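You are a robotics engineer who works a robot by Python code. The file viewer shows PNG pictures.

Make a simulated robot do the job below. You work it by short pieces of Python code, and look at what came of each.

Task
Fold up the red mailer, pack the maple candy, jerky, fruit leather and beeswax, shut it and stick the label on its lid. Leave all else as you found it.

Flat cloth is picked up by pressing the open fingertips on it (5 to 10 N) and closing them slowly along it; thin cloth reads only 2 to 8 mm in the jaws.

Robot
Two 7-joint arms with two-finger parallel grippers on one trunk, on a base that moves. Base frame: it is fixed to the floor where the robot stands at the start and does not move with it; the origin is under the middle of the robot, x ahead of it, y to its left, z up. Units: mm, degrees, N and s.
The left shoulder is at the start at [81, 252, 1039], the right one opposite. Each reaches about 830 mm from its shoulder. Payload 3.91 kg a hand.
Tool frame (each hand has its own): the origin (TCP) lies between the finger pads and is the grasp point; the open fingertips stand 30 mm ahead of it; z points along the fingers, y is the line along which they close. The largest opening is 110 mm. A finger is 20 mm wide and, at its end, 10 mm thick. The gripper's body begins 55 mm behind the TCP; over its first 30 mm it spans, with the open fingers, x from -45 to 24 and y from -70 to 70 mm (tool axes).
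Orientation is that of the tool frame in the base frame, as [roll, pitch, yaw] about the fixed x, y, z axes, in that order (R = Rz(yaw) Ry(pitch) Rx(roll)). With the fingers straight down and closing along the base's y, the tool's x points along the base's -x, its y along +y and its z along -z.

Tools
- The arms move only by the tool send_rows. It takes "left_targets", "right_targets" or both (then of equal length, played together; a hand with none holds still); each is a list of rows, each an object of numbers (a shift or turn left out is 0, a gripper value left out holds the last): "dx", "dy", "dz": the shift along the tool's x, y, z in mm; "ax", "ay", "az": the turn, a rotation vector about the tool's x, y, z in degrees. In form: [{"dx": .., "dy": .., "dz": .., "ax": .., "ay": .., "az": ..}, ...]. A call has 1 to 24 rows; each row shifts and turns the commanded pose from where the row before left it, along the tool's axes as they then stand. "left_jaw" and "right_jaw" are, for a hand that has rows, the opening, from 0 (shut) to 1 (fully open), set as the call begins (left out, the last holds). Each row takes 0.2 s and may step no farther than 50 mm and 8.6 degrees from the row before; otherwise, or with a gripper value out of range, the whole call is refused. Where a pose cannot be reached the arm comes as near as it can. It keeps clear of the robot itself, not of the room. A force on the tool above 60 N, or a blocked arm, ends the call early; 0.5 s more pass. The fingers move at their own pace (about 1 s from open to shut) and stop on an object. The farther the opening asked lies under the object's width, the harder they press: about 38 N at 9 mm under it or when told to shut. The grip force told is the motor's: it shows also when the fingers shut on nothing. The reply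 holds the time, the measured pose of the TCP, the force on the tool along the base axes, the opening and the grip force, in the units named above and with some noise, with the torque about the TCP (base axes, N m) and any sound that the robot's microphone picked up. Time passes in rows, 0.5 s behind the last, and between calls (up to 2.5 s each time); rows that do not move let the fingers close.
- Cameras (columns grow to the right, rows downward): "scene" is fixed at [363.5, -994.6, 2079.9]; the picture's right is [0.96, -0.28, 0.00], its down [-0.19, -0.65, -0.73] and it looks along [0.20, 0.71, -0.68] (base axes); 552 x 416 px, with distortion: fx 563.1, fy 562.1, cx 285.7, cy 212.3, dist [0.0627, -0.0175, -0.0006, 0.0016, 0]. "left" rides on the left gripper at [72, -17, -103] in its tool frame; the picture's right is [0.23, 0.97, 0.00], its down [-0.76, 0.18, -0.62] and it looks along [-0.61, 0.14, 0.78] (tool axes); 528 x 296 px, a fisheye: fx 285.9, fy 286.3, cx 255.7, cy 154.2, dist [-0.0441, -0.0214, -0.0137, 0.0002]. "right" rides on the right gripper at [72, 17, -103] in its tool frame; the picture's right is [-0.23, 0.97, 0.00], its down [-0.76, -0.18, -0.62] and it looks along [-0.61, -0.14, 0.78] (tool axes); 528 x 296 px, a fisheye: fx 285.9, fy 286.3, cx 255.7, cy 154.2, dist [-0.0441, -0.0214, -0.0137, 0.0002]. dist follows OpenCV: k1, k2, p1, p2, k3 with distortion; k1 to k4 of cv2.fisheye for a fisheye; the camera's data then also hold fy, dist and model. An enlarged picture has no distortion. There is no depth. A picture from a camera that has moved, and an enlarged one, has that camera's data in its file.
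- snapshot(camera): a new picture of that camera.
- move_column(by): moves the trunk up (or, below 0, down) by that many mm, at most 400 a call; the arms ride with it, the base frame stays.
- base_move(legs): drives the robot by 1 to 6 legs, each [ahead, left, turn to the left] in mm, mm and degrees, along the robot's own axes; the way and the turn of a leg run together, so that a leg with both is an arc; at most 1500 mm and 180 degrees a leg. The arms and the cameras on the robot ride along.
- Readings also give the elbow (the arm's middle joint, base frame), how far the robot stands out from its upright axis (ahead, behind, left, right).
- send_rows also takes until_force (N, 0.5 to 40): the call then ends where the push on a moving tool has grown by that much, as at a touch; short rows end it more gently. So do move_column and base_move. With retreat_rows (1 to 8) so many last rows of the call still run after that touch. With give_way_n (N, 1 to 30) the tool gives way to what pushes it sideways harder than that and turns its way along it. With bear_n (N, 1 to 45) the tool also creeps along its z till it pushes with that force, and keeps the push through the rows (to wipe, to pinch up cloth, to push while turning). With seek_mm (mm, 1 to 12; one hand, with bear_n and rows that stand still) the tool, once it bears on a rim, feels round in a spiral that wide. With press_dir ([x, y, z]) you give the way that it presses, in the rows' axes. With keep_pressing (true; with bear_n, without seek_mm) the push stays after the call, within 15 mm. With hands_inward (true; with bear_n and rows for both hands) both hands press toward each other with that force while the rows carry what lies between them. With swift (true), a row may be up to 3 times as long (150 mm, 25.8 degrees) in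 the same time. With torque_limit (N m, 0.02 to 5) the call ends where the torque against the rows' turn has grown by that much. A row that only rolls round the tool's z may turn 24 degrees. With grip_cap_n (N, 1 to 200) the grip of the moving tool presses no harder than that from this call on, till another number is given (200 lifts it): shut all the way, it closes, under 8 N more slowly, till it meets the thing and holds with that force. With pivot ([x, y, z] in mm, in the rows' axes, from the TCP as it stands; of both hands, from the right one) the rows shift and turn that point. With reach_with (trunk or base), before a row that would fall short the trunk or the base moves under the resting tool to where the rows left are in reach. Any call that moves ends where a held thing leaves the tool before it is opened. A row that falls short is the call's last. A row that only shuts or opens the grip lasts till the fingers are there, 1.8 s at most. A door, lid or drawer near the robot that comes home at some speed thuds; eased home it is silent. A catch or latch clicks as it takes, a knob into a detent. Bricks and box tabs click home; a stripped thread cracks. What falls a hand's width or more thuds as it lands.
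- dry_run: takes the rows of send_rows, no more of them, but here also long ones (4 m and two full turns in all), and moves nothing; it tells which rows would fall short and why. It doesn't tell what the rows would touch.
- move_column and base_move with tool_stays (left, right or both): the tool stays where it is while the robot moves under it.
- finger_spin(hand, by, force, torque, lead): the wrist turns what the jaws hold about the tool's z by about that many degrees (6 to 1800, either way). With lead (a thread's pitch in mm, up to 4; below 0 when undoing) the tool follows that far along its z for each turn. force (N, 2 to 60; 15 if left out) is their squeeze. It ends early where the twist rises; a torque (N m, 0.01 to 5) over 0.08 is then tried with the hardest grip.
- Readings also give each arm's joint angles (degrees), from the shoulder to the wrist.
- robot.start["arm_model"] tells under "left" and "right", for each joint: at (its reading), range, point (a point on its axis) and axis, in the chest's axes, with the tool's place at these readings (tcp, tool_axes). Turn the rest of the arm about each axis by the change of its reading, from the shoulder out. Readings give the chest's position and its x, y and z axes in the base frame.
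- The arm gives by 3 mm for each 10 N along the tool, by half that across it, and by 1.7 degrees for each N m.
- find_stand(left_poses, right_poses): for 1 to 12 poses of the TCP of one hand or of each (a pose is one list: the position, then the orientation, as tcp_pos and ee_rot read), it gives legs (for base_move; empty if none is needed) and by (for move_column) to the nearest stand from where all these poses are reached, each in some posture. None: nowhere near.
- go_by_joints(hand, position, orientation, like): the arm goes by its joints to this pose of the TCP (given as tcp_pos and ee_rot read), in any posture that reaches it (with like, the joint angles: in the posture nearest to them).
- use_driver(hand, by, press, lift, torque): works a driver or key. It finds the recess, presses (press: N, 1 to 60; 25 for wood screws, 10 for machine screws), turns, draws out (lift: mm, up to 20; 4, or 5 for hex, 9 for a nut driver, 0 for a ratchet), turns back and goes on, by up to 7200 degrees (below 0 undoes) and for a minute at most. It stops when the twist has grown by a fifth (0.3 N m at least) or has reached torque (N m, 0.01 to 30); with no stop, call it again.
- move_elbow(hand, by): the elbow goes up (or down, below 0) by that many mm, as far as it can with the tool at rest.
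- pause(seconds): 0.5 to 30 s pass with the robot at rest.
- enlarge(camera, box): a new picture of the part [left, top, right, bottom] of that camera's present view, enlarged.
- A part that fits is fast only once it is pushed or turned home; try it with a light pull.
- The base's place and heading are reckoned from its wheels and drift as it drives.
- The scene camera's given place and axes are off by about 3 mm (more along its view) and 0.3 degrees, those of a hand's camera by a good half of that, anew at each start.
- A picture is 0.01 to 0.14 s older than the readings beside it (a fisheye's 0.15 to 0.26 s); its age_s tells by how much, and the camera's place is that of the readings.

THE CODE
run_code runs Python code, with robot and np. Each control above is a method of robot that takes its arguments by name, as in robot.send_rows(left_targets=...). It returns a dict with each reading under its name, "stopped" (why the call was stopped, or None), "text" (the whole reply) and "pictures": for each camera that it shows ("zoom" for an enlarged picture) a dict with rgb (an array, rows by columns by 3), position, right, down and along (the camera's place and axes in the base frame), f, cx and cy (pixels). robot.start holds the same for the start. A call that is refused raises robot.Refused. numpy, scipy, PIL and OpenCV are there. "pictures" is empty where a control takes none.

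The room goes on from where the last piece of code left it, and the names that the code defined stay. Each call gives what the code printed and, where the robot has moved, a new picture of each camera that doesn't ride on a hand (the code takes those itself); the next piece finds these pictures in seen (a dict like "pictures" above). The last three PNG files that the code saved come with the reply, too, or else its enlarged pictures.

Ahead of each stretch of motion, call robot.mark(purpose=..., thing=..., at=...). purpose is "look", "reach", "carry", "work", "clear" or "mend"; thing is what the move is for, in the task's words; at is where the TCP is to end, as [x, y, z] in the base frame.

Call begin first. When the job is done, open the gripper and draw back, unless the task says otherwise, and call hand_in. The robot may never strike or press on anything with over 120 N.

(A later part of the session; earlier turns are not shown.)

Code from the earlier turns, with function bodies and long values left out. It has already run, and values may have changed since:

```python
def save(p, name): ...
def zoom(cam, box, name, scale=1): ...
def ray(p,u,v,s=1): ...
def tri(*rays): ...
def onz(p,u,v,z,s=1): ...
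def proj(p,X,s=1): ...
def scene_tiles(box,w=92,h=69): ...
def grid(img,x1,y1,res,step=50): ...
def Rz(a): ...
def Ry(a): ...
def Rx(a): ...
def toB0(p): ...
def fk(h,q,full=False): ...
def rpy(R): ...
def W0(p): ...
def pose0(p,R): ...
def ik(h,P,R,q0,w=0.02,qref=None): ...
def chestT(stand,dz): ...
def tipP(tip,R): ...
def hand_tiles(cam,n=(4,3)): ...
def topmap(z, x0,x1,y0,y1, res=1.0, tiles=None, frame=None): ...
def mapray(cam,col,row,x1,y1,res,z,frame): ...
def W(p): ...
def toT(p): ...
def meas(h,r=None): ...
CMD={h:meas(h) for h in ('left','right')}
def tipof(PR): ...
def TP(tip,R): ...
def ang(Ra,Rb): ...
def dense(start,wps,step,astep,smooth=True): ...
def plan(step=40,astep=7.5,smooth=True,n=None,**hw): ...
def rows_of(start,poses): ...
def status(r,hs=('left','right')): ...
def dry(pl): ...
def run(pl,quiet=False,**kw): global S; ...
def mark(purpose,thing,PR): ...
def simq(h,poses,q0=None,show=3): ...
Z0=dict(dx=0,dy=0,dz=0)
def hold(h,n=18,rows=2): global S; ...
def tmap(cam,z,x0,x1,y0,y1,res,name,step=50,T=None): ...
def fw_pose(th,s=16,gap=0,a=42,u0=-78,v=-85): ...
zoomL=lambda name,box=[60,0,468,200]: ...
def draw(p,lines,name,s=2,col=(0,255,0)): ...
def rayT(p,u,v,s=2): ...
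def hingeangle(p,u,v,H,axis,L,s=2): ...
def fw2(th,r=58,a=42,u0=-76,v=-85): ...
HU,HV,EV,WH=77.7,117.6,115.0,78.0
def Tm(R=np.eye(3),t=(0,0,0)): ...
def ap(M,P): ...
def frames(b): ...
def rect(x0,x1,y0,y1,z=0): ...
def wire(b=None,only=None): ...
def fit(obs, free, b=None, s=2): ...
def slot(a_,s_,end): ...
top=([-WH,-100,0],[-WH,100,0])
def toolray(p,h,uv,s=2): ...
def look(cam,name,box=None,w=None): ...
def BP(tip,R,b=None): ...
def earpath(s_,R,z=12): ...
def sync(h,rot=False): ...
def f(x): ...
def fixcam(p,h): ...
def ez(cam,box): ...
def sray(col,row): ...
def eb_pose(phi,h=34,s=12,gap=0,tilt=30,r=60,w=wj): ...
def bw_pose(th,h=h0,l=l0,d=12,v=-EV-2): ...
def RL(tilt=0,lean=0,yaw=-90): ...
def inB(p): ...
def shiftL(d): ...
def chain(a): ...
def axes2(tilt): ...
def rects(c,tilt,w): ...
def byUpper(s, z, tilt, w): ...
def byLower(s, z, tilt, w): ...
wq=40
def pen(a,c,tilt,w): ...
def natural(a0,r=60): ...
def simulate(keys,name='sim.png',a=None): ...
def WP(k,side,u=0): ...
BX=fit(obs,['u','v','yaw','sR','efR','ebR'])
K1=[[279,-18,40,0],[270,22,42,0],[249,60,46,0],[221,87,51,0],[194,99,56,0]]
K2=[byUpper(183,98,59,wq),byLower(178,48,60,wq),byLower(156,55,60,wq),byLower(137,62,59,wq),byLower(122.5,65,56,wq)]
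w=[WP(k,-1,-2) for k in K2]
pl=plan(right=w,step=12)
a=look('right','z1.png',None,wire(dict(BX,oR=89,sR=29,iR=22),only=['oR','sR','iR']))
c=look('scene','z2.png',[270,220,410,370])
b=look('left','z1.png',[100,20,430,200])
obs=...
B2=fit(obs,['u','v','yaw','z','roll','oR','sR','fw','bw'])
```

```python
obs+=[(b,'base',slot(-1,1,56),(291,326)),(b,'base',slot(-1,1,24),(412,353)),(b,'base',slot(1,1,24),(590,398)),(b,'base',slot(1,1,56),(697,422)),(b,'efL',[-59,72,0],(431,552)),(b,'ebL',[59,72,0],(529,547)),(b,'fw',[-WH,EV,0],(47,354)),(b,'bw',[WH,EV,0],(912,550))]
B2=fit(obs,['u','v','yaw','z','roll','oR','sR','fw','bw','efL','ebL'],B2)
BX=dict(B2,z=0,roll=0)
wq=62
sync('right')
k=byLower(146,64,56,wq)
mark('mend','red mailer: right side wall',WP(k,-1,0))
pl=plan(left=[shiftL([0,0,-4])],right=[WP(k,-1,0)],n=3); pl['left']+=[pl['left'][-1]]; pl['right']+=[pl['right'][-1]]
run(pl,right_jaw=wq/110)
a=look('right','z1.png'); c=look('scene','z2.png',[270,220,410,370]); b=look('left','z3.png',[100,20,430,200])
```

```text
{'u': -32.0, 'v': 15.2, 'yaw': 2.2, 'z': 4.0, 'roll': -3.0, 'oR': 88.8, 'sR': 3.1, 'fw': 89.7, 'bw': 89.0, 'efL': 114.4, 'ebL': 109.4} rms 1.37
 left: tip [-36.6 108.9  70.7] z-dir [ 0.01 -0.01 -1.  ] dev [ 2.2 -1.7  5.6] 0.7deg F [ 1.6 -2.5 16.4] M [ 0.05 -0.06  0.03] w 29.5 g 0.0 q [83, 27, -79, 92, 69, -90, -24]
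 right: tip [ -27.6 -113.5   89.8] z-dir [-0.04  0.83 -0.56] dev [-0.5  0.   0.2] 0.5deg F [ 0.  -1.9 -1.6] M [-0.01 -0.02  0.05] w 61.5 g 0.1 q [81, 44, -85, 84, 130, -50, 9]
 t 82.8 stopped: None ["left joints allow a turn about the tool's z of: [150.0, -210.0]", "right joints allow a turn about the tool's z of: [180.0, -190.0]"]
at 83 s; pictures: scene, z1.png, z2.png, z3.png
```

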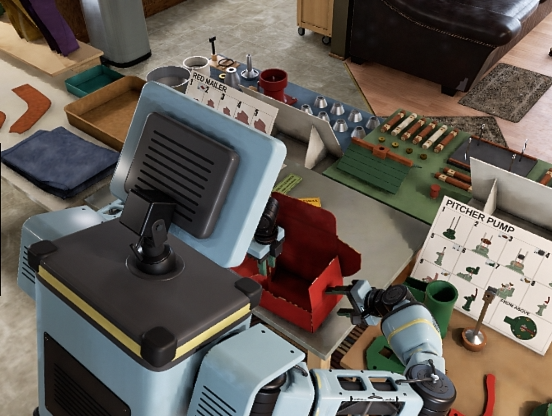

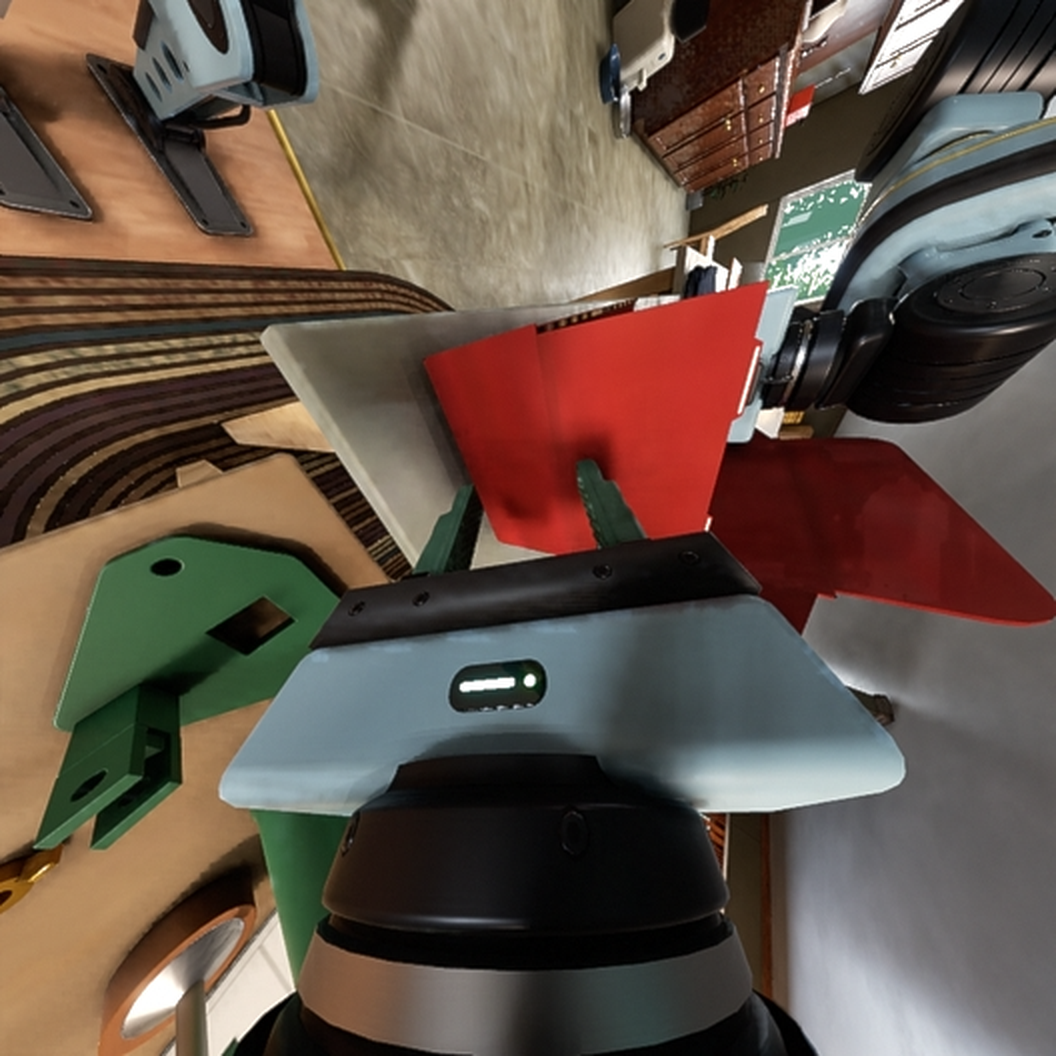

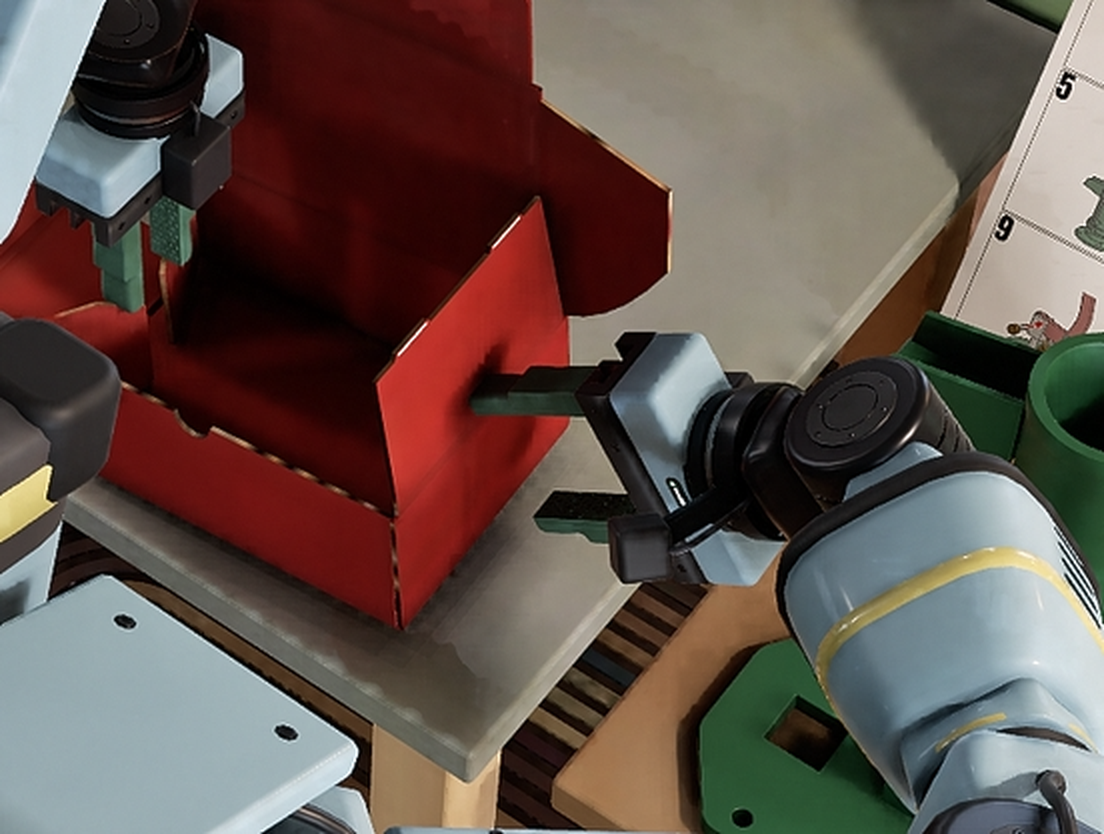

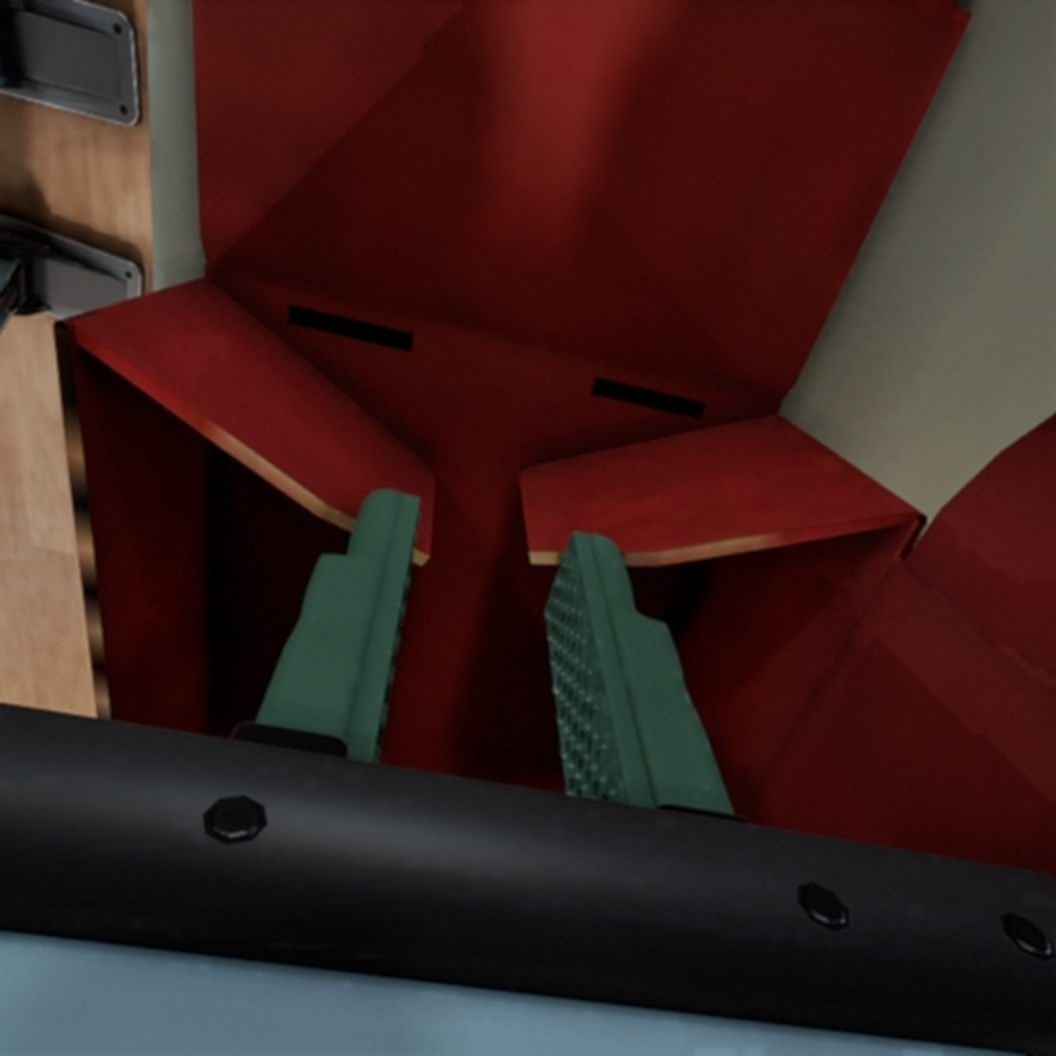

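```python
obs=[(a,'iR',[-71,-77,-1.5],(768,282)),(a,'oR',[-HU,-79.2,-1.5],(535,324)),(a,'oR',[-HU,0,-1.5],(424,361)),(a,'oR',[HU,0,-1.5],(497,540)),(a,'iR',([-71,-77,-1.5],[71,-77,-1.5]),(718,470)),
(c,'iR',[-71,-77,0],(375,383)),(c,'iR',[71,-77,0],(539,196)),(c,'base',[-HU,-HV,-1],(402,629)),(c,'oR',[-HU,-79.2,0],(395,518)),(c,'oR',[HU,-79.2,0],(569,318)),(c,'fw',top,(290,470)),(c,'lid',[148,-107.2,0],(540,86)),
(b,'base',slot(-1,1,56),(289,314)),(b,'base',slot(-1,1,24),(412,342)),(b,'base',slot(1,1,24),(594,386)),(b,'base',slot(1,1,56),(704,410)),(b,'efL',[-59,72,0],(427,557)),(b,'ebL',[59,72,0],(530,556)),(b,'fw',[-WH,EV,0],(58,324)),(b,'bw',[WH,EV,0],(922,517))]
B2=fit(obs,['u','v','yaw','z','roll','pitch','oR','sR','fw','bw','efL','ebL'],B2)
F=frames(B2)
print('hinge',ap(F['oR'],[0,0,0]).round(1),'top',ap(F['sR'],[0,0,0]).round(1),'edge',ap(F['iR'],[0,-77,0]).round(1),'left crease',ap(F['oL'],[0,0,0]).round(1))
P,R=meas('right'); t=P+30*R[:,2]; print('upper',(t+(30.7+5)*R[:,1]).round(1),'lower',(t-30.7*R[:,1]).round(1))
```

```text
{'u': -32.2, 'v': 18.4, 'yaw': 2.5, 'z': 10.9, 'roll': -4.9, 'pitch': 0.1, 'oR': 87.4, 'sR': -4.2, 'fw': 91.1, 'bw': 91.6, 'efL': 118.8, 'ebL': 115.0} rms 1.07
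hinge [[-27.1 -98.7  22.3]] top [[-27.  -95.4 101.4]] edge [[-27.6 -78.1 182.7]] left crease [[-37.3 135.5   2.1]]
upper [-28.5 -93.4 119.3] lower [ -26.7 -130.8   64.4]
at 83 s; pictures: none, as the robot has not moved
```

```python
BX=dict(B2,z=0,roll=0,pitch=0,v=18.0)
sync('right')
w=[WP(byUpper(s_,z,56,wq),-1,0) for s_,z in [(120,104),(135,101),(156,108),(155,122),(138,130),(122,131)]]
mark('mend','red mailer: right side wall',w[-1])
pl=plan(right=w,step=11); pl['right']+=[pl['right'][-1]]; run(pl)
a=look('right','z1.png'); c=look('scene','z2.png',[270,220,410,370]); b=look('left','z3.png',[100,20,430,200])
```

```text
left: tip [-36.6 108.   69.5] z-dir [ 0.   -0.01 -1.  ] dev [ 2.2 -2.5  4.4] 0.8deg F [ 2.  -3.5 15.9] M [-0.02 -0.04  0.06] w 29.5 g 0.0 q [83, 27, -79, 92, 69, -90, -24]
 right: tip [ -25.5 -123.9  101.2] z-dir [-0.04  0.83 -0.56] dev [0.5 0.2 0.2] 0.2deg F [ 1.4 -0.8 -0.2] M [-0.02  0.03 -0.01] w 61.6 g 0.0 q [82, 45, -85, 84, 131, -51, 9]
 t 85.1 stopped: None ["right joints allow a turn about the tool's z of: [180.0, -190.0]"]
at 85 s; pictures: scene, z1.png, z2.png, z3.png
```

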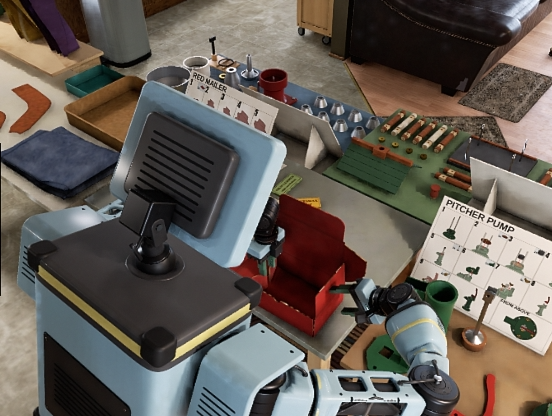

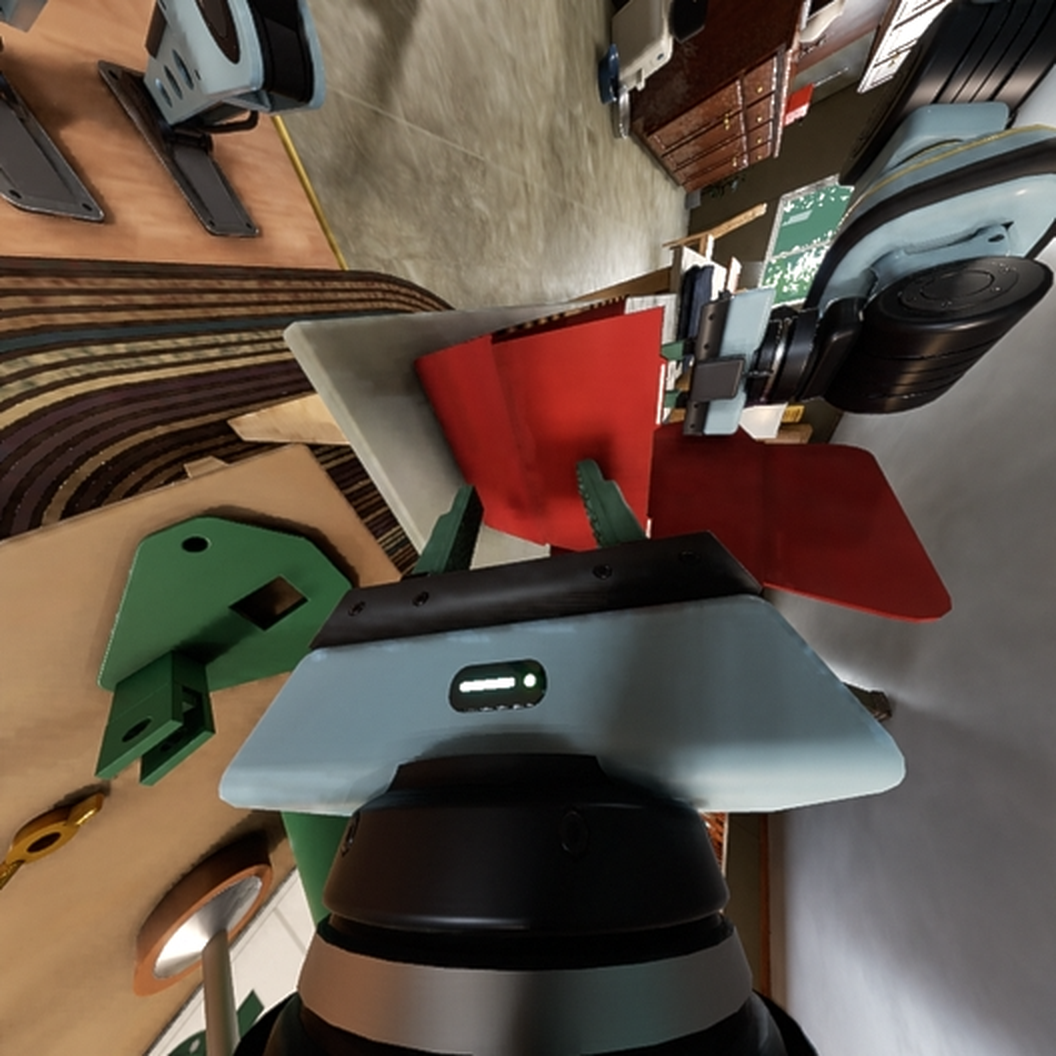

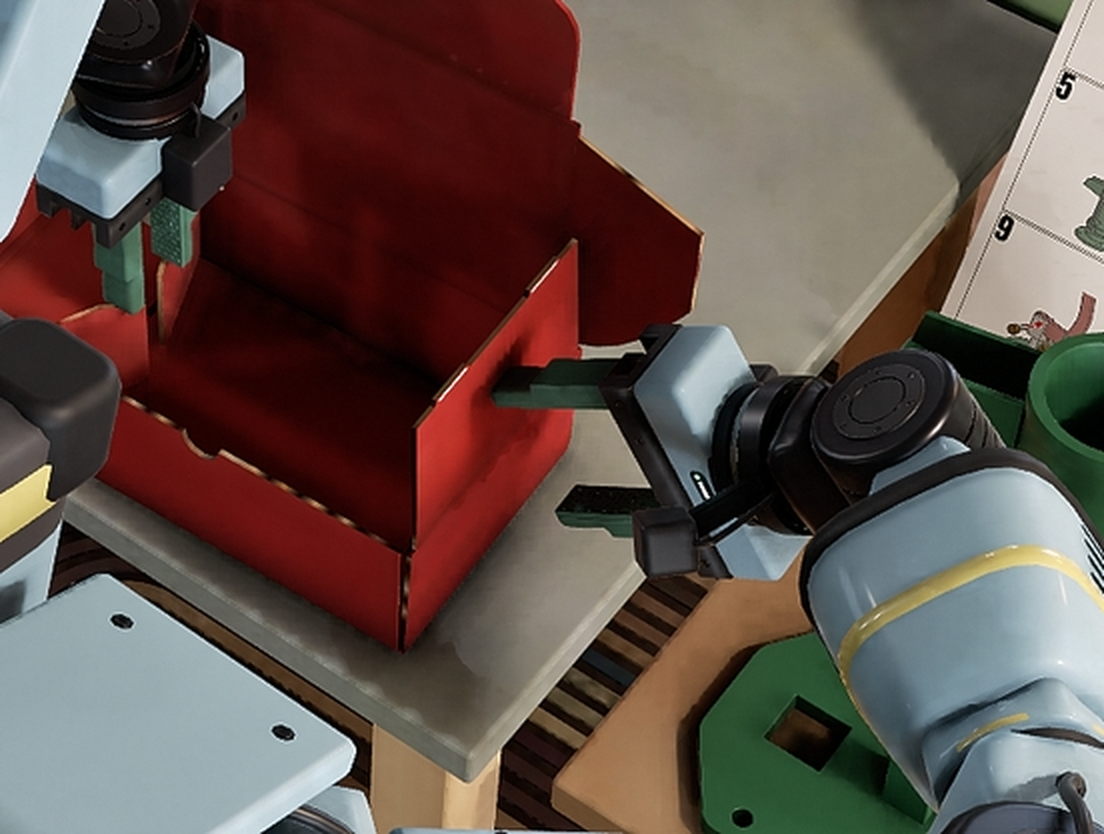

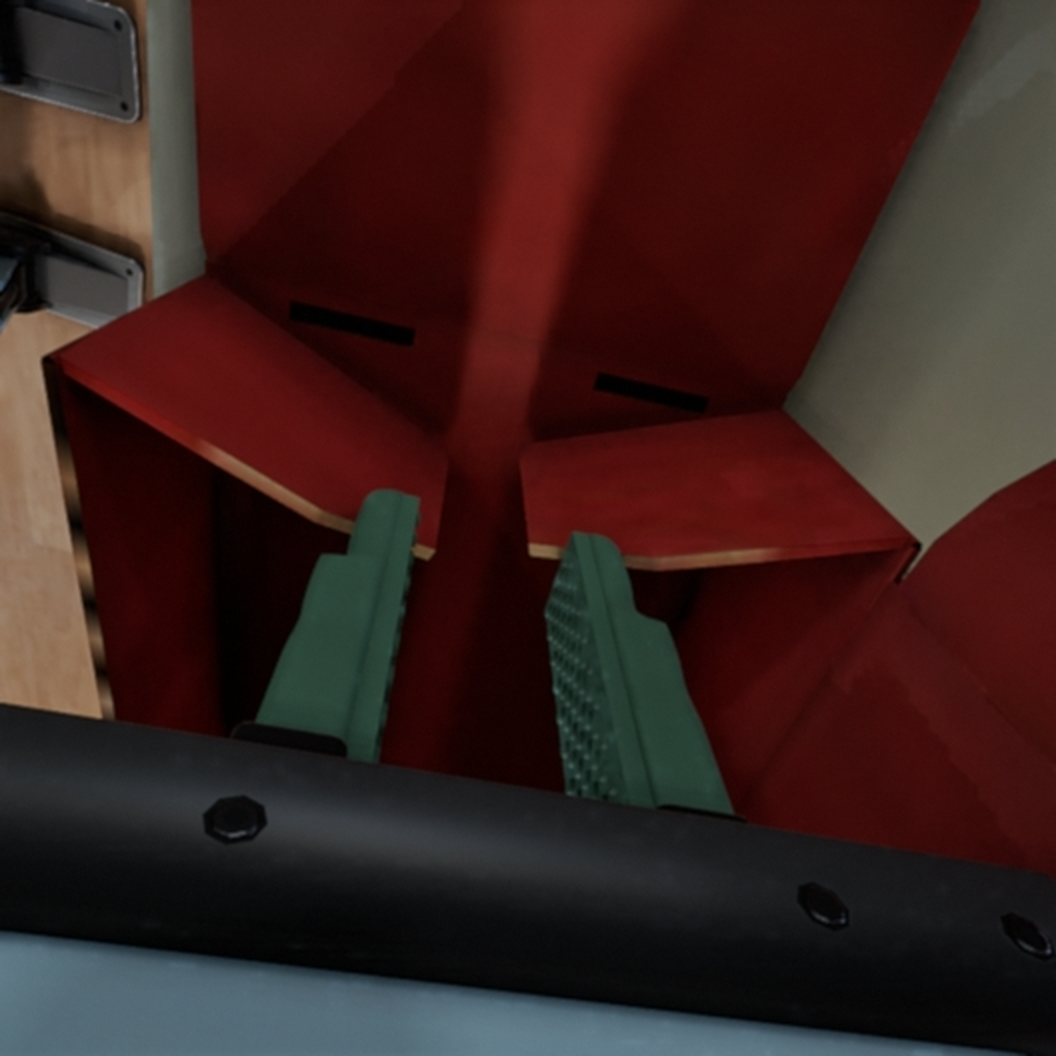

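```python
obs=[(a,'iR',[-71,-77,-1.5],(664,307)),(a,'oR',[-HU,-79.2,-1.5],(490,335)),(a,'oR',[-HU,0,-1.5],(415,362)),(a,'oR',[HU,0,-1.5],(487,527)),(a,'iR',([-71,-77,-1.5],[71,-77,-1.5]),(652,470)),
(c,'iR',[-71,-77,0],(415,428)),(c,'iR',[71,-77,0],(575,239)),(c,'base',[-HU,-HV,-1],(403,652)),(c,'oR',[-HU,-79.2,0],(408,556)),(c,'fw',top,(290,488)),(c,'lid',[148,-107.2,0],(579,122)),
(b,'base',slot(-1,1,56),(291,311)),(b,'base',slot(-1,1,24),(414,338)),(b,'base',slot(1,1,24),(596,381)),(b,'base',slot(1,1,56),(707,405)),(b,'efL',[-59,72,0],(432,552)),(b,'ebL',[59,72,0],(530,550)),(b,'fw',[-WH,EV,0],(47,357)),(b,'bw',[WH,EV,0],(918,545))]
B2=fit(obs,['u','v','yaw','z','roll','oR','sR','fw','bw','efL','ebL'])
B3=fit(obs[:5],['u','v','oR','sR'],dict(B2,z=0,roll=0))
BX=dict(B2,z=0,roll=0,v=(B2['v']+B3['v'])/2)
sync('right')
K3=[byUpper(105,130,52,wq),byUpper(86,122,44,wq),byUpper(70,108,34,wq),byLower(122,66,20,wq),byLower(121,60,0,wq)]
w=[WP(k,-1,0) for k in K3]
pl=plan(right=w,step=10,astep=5); dry(pl)
mark('work','red mailer: right inner wall',w[-1])
run(pl)
a=look('right','z1.png',None,wire(dict(BX,oR=89,sR=55,iR=55),only=['oR','sR','iR'])); c=look('scene','z2.png',[270,220,410,370])
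```

```text
{'u': -32.2, 'v': 19.0, 'yaw': 3.1, 'z': 2.2, 'roll': -0.1, 'oR': 86.7, 'sR': -8.3, 'fw': 90.3, 'bw': 90.4, 'efL': 115.0, 'ebL': 110.8} rms 1.1
{'u': -31.4, 'v': 23.0, 'oR': 88.8, 'sR': 0.3} rms 0.9
dry 13 every row is in reach
 left: tip [-36.7 108.7  69.6] z-dir [ 0.   -0.01 -1.  ] dev [ 2.2 -1.9  4.5] 0.6deg F [ 0.8 -1.1 15.4] M [ 0.01 -0.08  0.04] w 30.3 g 0.1 q [83, 27, -79, 92, 69, -90, -24]
 right: tip [-26.6 -67.7  61.7] z-dir [ 0.   -0.01 -1.  ] dev [0.8 1.5 1.7] 0.6deg F [-0.5 -6.   6.1] M [-0.14  0.04  0.05] w 62.1 g 2.3 q [108, 14, -116, 82, 95, -65, 64]
 t 88.1 stopped: None ["right joints allow a turn about the tool's z of: [110.0, -230.0]"]
at 88 s; pictures: scene, z1.png, z2.png
```

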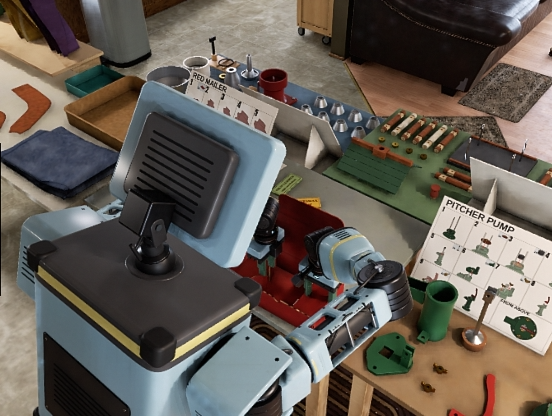

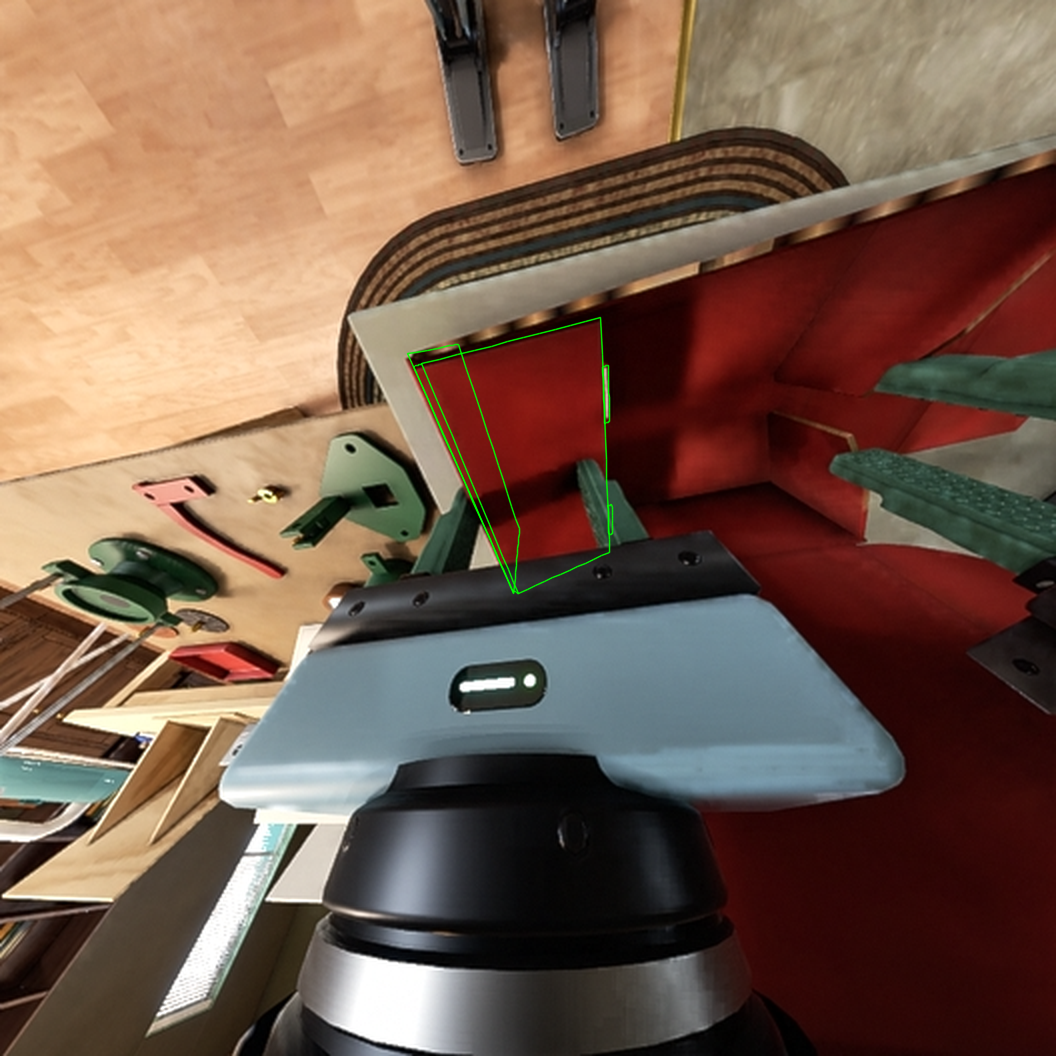

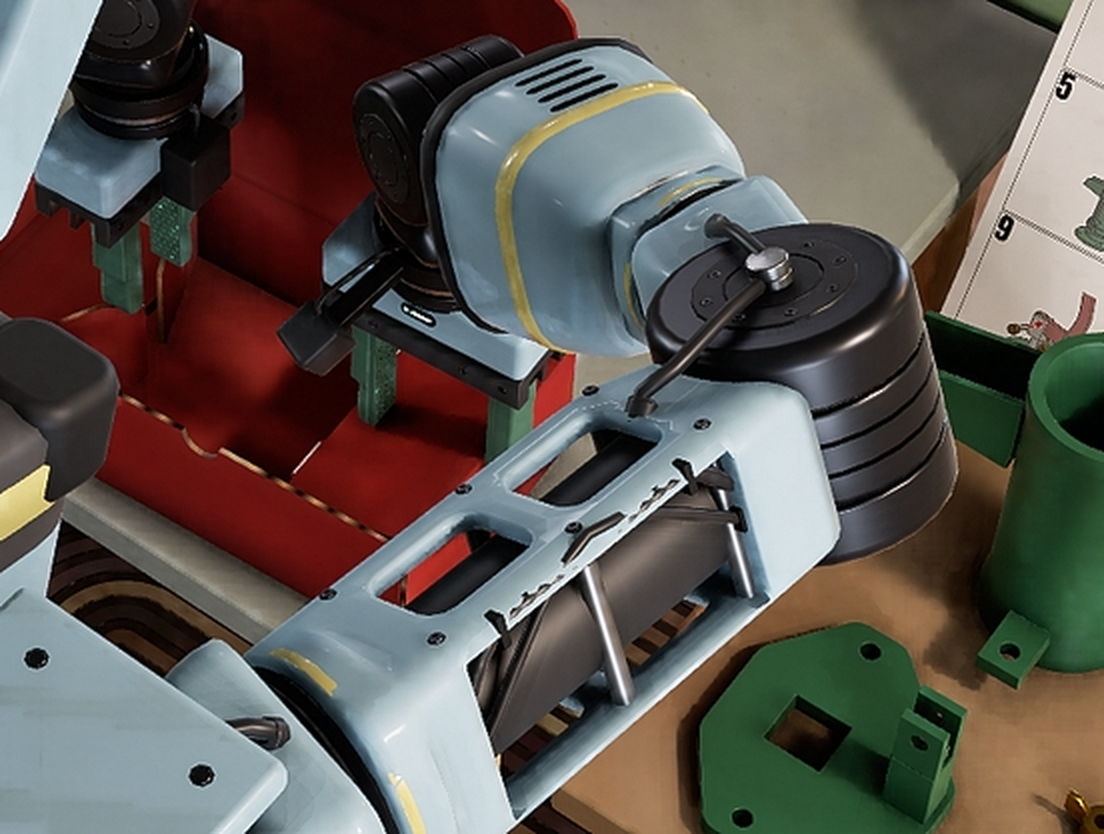

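```python
obs=[(a,'oR',[-HU,-79.2,-1.5],(407,357)),(a,'oR',([-HU,-79.2,-1.5],[HU,-79.2,-1.5]),(455,470)),(a,'iR',[-71,-77,-1.5],(603,319)),(a,'iR',([-71,-77,-1.5],[71,-77,-1.5]),(608,470))]
B3=fit(obs,['u','v','iR'],dict(BX,oR=90,sR=55,iR=55))
print(inB(tipof(meas('right'))))
sync('right')
def shift(h,d,base=None):
    base=base or CMD[h]; return (base[0]+Rz(BX['yaw'])@np.array(d,float),base[1])
mark('work','red mailer: right inner wall',shift('right',[0,-26,-36]))
run(plan(right=[shift('right',[0,-9.5,-12])],n=2))
run(plan(right=[shift('right',[0,-8.5,-15])],n=2),right_jaw=45/110)
a=look('right','z1.png',[130,20,420,200])
```

```text
{'u': -31.3, 'v': 19.8, 'iR': 53.8} rms 0.28
[  0.9 -88.8  61.7]
 left: tip [-36.8 107.5  70.8] z-dir [ 0.   -0.01 -1.  ] dev [ 2.1 -3.1  5.7] 0.6deg F [ 1.1 -2.8 14.3] M [-0.   -0.06  0.03] w 30.0 g 0.1 q [83, 27, -79, 92, 69, -90, -24]
 right: tip [-26.3 -75.2  47.7] z-dir [ 0.  0. -1.] dev [-0.3  1.6 -2. ] 0.2deg F [0.3 1.9 2.7] M [ 0.12 -0.   -0.03] w 62.1 g 1.2 q [107, 14, -117, 82, 94, -63, 63]
 t 88.8 stopped: None ["right joints allow a turn about the tool's z of: [110.0, -230.0]"]
 left: tip [-36.8 107.5  70.7] z-dir [ 0.   -0.01 -1.  ] dev [ 2.1 -3.1  5.6] 0.6deg F [ 1.  -1.6 15.2] M [ 0.02 -0.01  0.05] w 30.0 g 0.1 q [83, 27, -79, 92, 69, -90, -24]
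 right: tip [-25.1 -84.9  33.9] z-dir [ 0.  0. -1.] dev [ 0.5  0.4 -0.8] 0.3deg F [0.8 1.9 1.1] M [ 0.06 -0.03 -0.03] w 45.2 g 0.4 q [105, 16, -117, 82, 92, -62, 62]
 t 89.8 stopped: None ["right joints allow a turn about the tool's z of: [110.0, -230.0]"]
at 90 s; pictures: scene, z1.png
```

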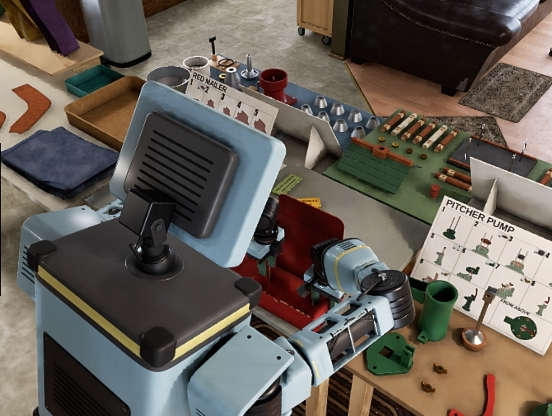

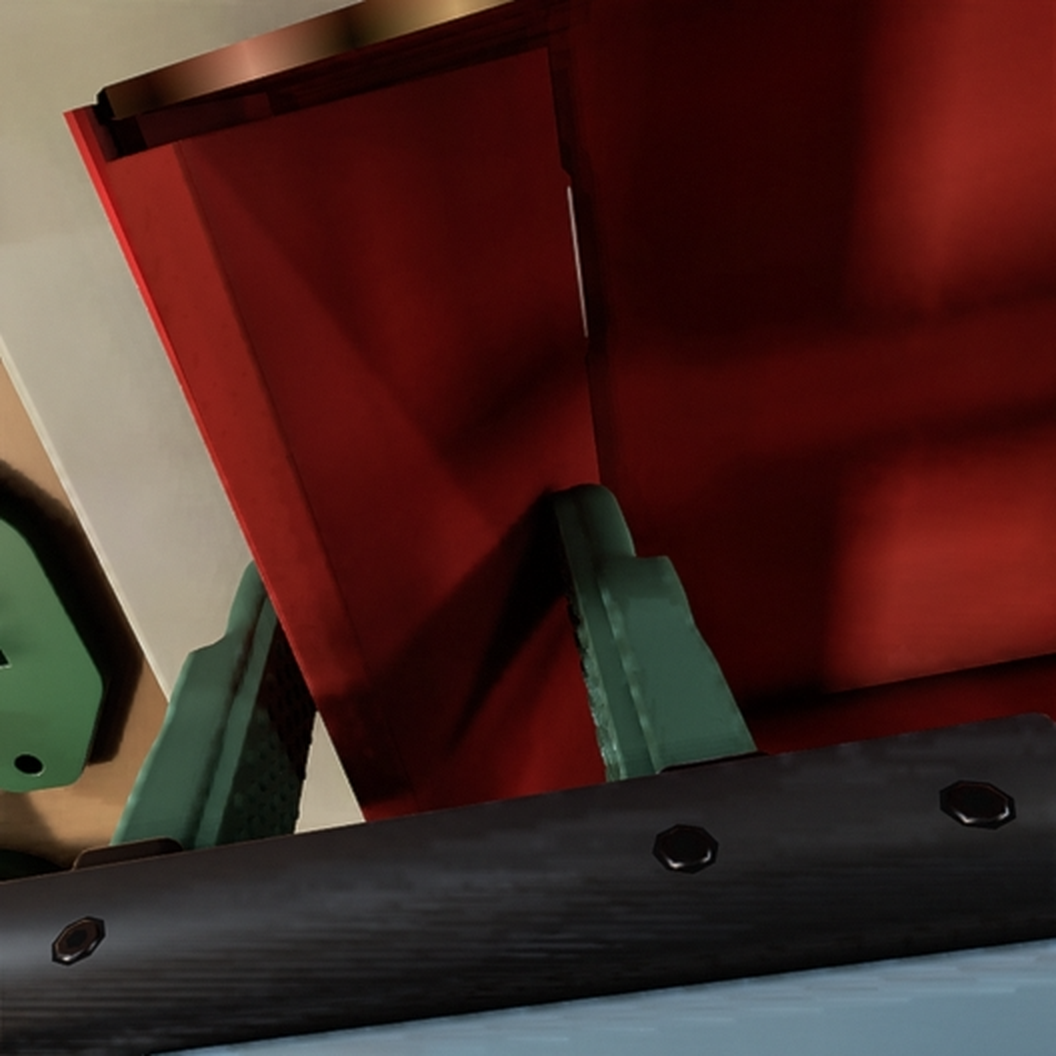

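```python
BX['v']=19.8; BX['u']=-31.3
sync('right'); t=inB(tipof(CMD['right'])); print(t)
run(plan(right=[shift('right',[0,-114.5-t[1],27-t[2]])],n=2),right_jaw=28/110)
S=robot.send_rows(right_targets=[Z0,Z0],right_jaw=0.0,grip_cap_n=25); status(S)
a=look('right','z1.png',[130,20,420,200]); c=look('scene','z2.png',[270,220,410,370])
```

```text
[   0.5 -105.    33.9]
 left: tip [-36.9 107.7  70.7] z-dir [ 0.   -0.01 -1.  ] dev [ 2.  -2.9  5.6] 0.7deg F [ 2.4 -3.5 15.7] M [ 0.02 -0.06  0.02] w 29.7 g 0.1 q [83, 27, -79, 93, 69, -90, -24]
 right: tip [-26.1 -88.9  29.3] z-dir [ 0.    0.01 -1.  ] dev [-1.5  5.2  2.3] 0.8deg F [1.  8.8 6. ] M [0.37 0.   0.02] w 29.2 g 4.4 q [106, 16, -118, 82, 93, -61, 62]
 t 90.7 stopped: None ["right joints allow a turn about the tool's z of: [110.0, -230.0]"]
 left: tip [-37.  107.6  70.7] z-dir [ 0.   -0.01 -1.  ] dev [ 1.9 -3.   5.6] 0.6deg F [ 1.4 -2.  15.4] M [ 0.01 -0.04  0.01] w 29.7 g 0.0 q [83, 27, -79, 93, 69, -90, -24]
 right: tip [-25.9 -90.3  30.6] z-dir [ 0.    0.02 -1.  ] dev [-1.4  3.5  3.6] 1.3deg F [-0.6  5.1  7.6] M [ 0.74 -0.03  0.  ] w 22.9 g 21.1 q [106, 17, -118, 83, 93, -60, 62]
 t 91.6 stopped: None ["right joints allow a turn about the tool's z of: [110.0, -230.0]"]
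at 92 s; pictures: scene, z1.png, z2.png
```

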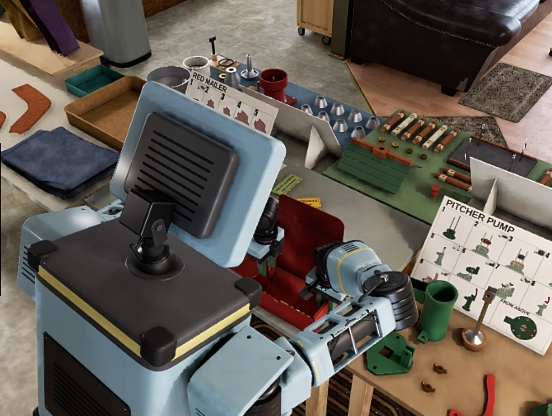

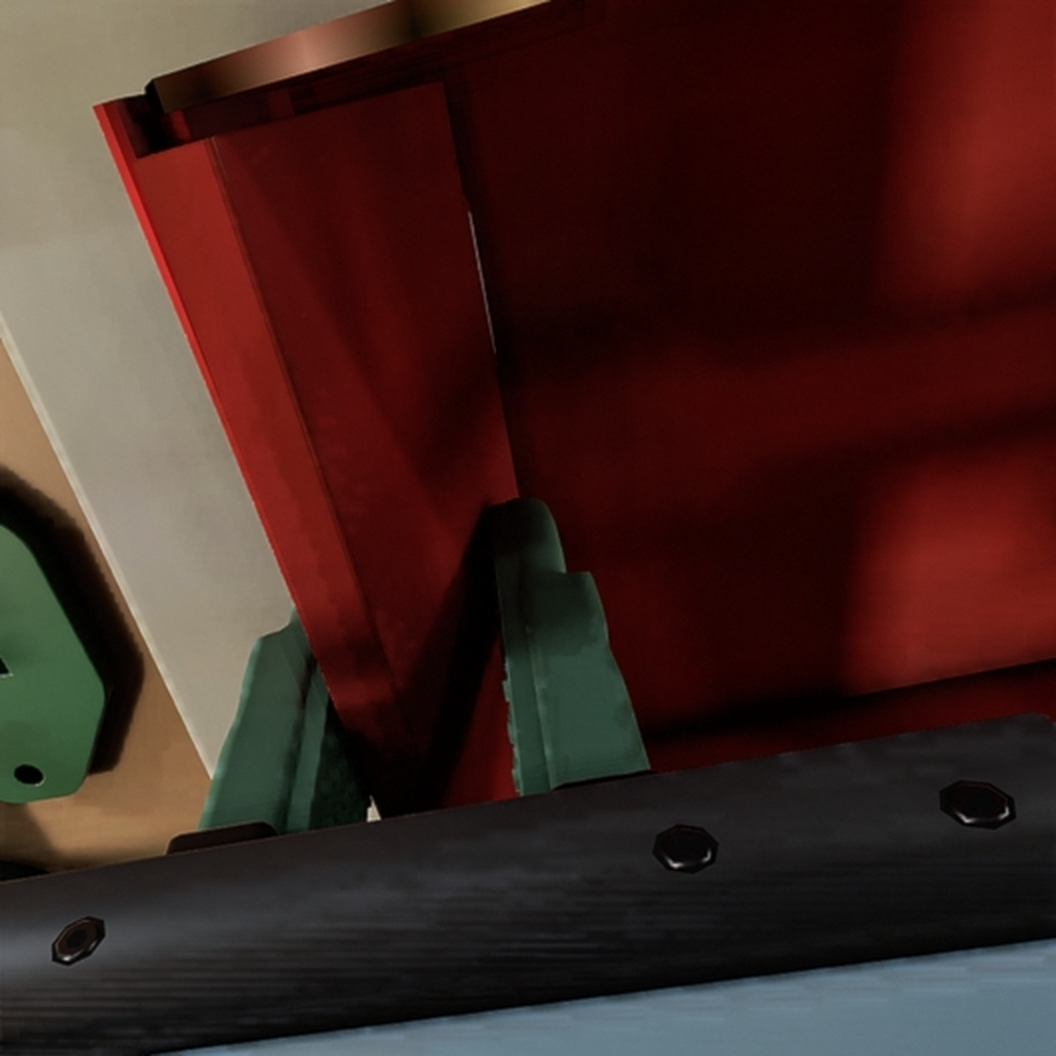

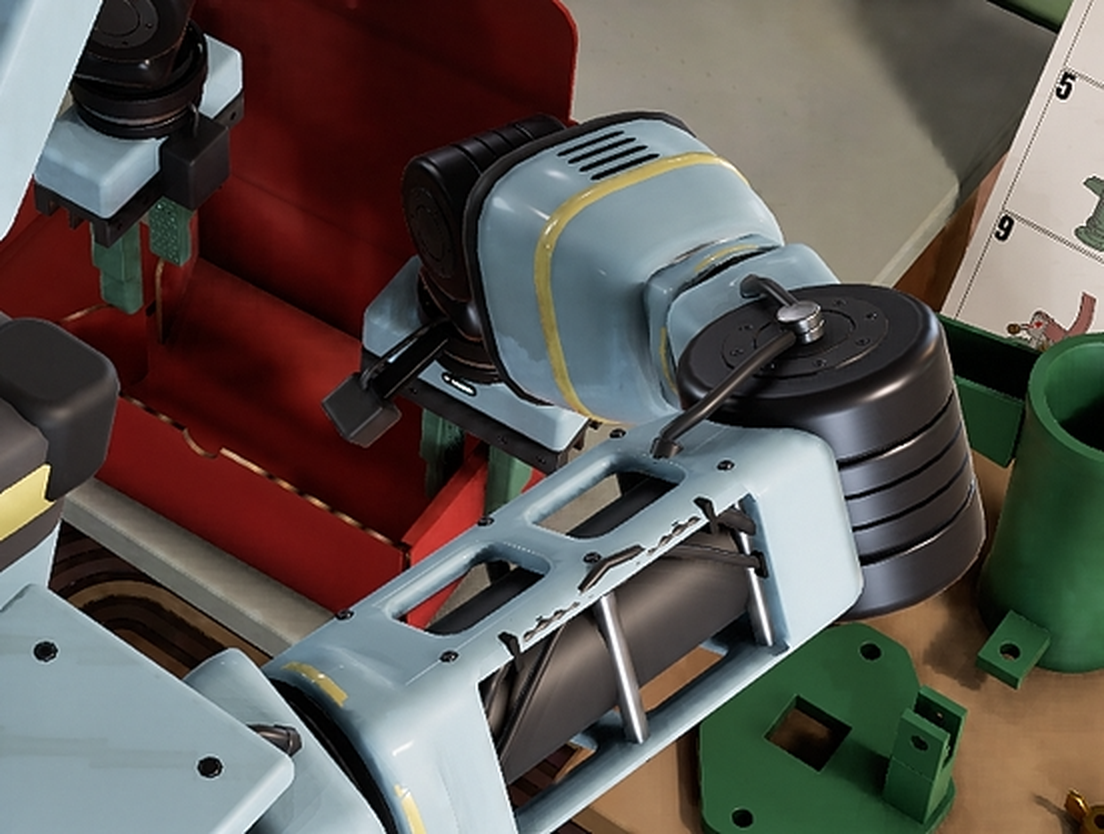

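```python
run(plan(right=[shift('right',[0,0,5.5])],n=3),right_jaw=0.0,grip_cap_n=200)
a=look('right','z1.png',[130,20,420,200])
```

```text
left: tip [-37.  107.3  70.7] z-dir [ 0.   -0.01 -1.  ] dev [ 1.9 -3.3  5.6] 0.6deg F [ 1.9 -3.4 14.3] M [ 0.   -0.01  0.02] w 29.8 g 0.1 q [83, 27, -79, 93, 69, -90, -24]
 right: tip [-25.7 -96.1  32.2] z-dir [ 0.  0. -1.] dev [-1.1 -1.7 -0.3] 0.2deg F [-0.5  0.3  4. ] M [-0.39  0.02  0.08] w 8.7 g 36.8 q [106, 17, -118, 83, 93, -61, 62]
 t 92.8 stopped: None ["right joints allow a turn about the tool's z of: [110.0, -230.0]"]
at 93 s; pictures: scene, z1.png
```

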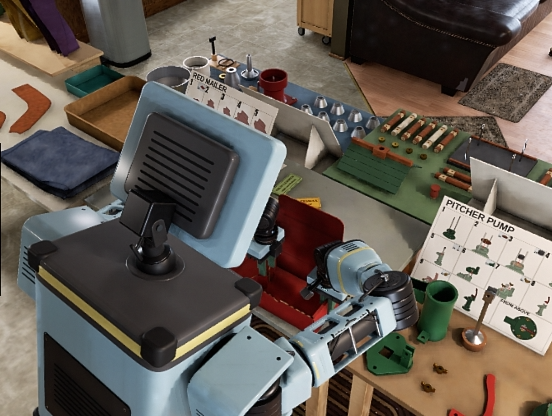

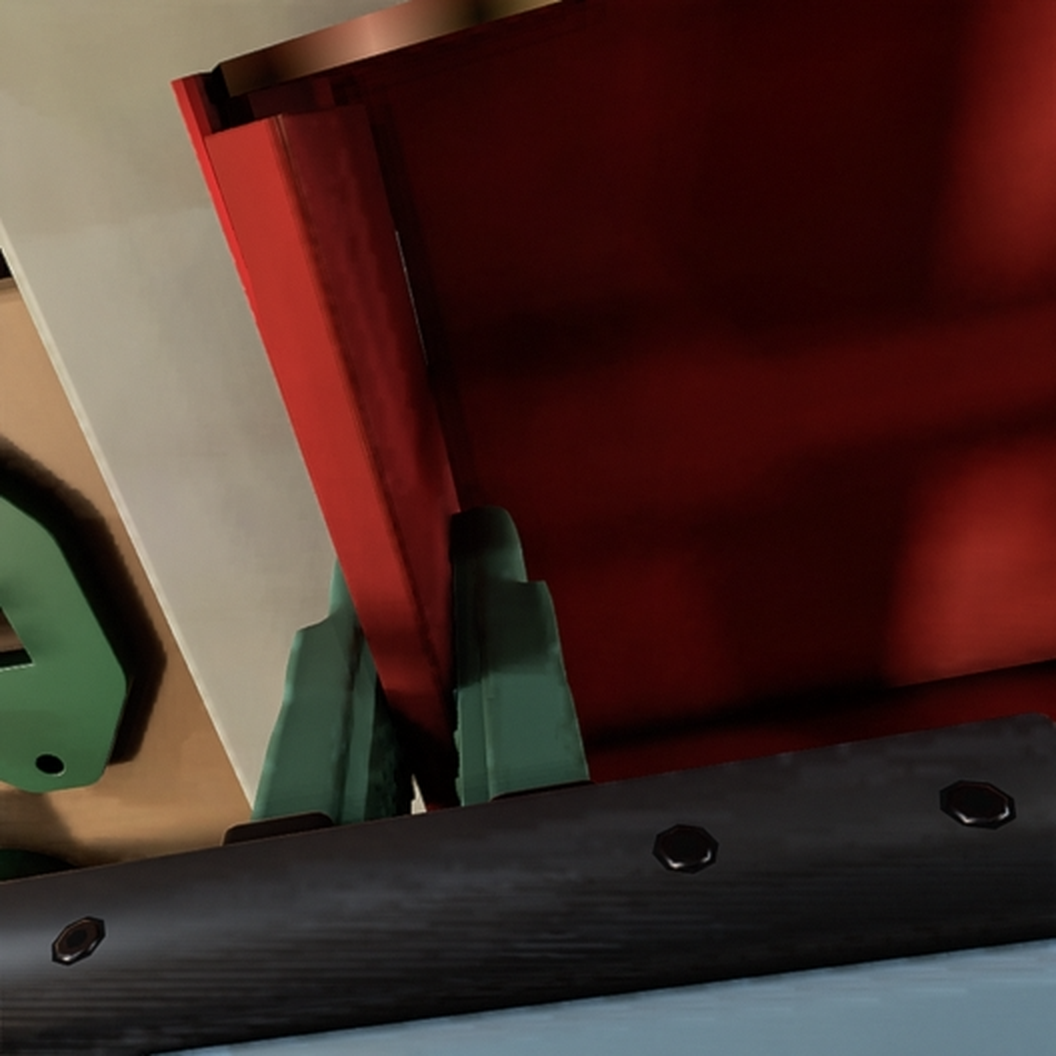

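```python
run(plan(right=[shift('right',[0,0,-12])],n=5),right_jaw=0.0,grip_cap_n=18)
print(S['text'][-400:])
a=look('right','z1.png',[130,20,420,200])
```

```text
left: tip [-37.2 107.3  70.7] z-dir [ 0.01 -0.01 -1.  ] dev [ 1.4 -3.3  5.6] 0.9deg F [ 3.8 -2.  14.3] M [-0.01 -0.07  0.05] w 29.8 g 0.1 q [83, 27, -79, 92, 69, -90, -24]
 right: tip [-25.9 -95.3  28.9] z-dir [ 0.   -0.01 -1.  ] dev [-1.3 -0.6  8.4] 0.4deg F [-5.  -5.8 25.9] M [-0.16 -0.06  0.02] w 9.6 g 19.9 q [106, 16, -118, 82, 92, -62, 62]
 t 94.3 stopped: None ["right joints allow a turn about the tool's z of: [110.0, -230.0]", 'heard: click, click']
2.5, -61.6, 61.6]
right_elbow: [761.2, -375.2, 1193.3]
right joints allow a turn about the tool's z of: [110.0, -230.0]
trunk travel left (down, up): [-471.0, 44.0]
robot x, y, heading: [280.0, -315.3, 34.6]
stands out: [550.0, 280.0, 449.0, 398.0]
chest position: [292.6, -309.5, 1220.6]
chest axes: [[0.7868, 0.5434, -0.2926], [-0.5681, 0.823, 0.0006], [0.2411, 0.1658, 0.9562]]
heard: click, click
at 94 s; pictures: scene, z1.png
```

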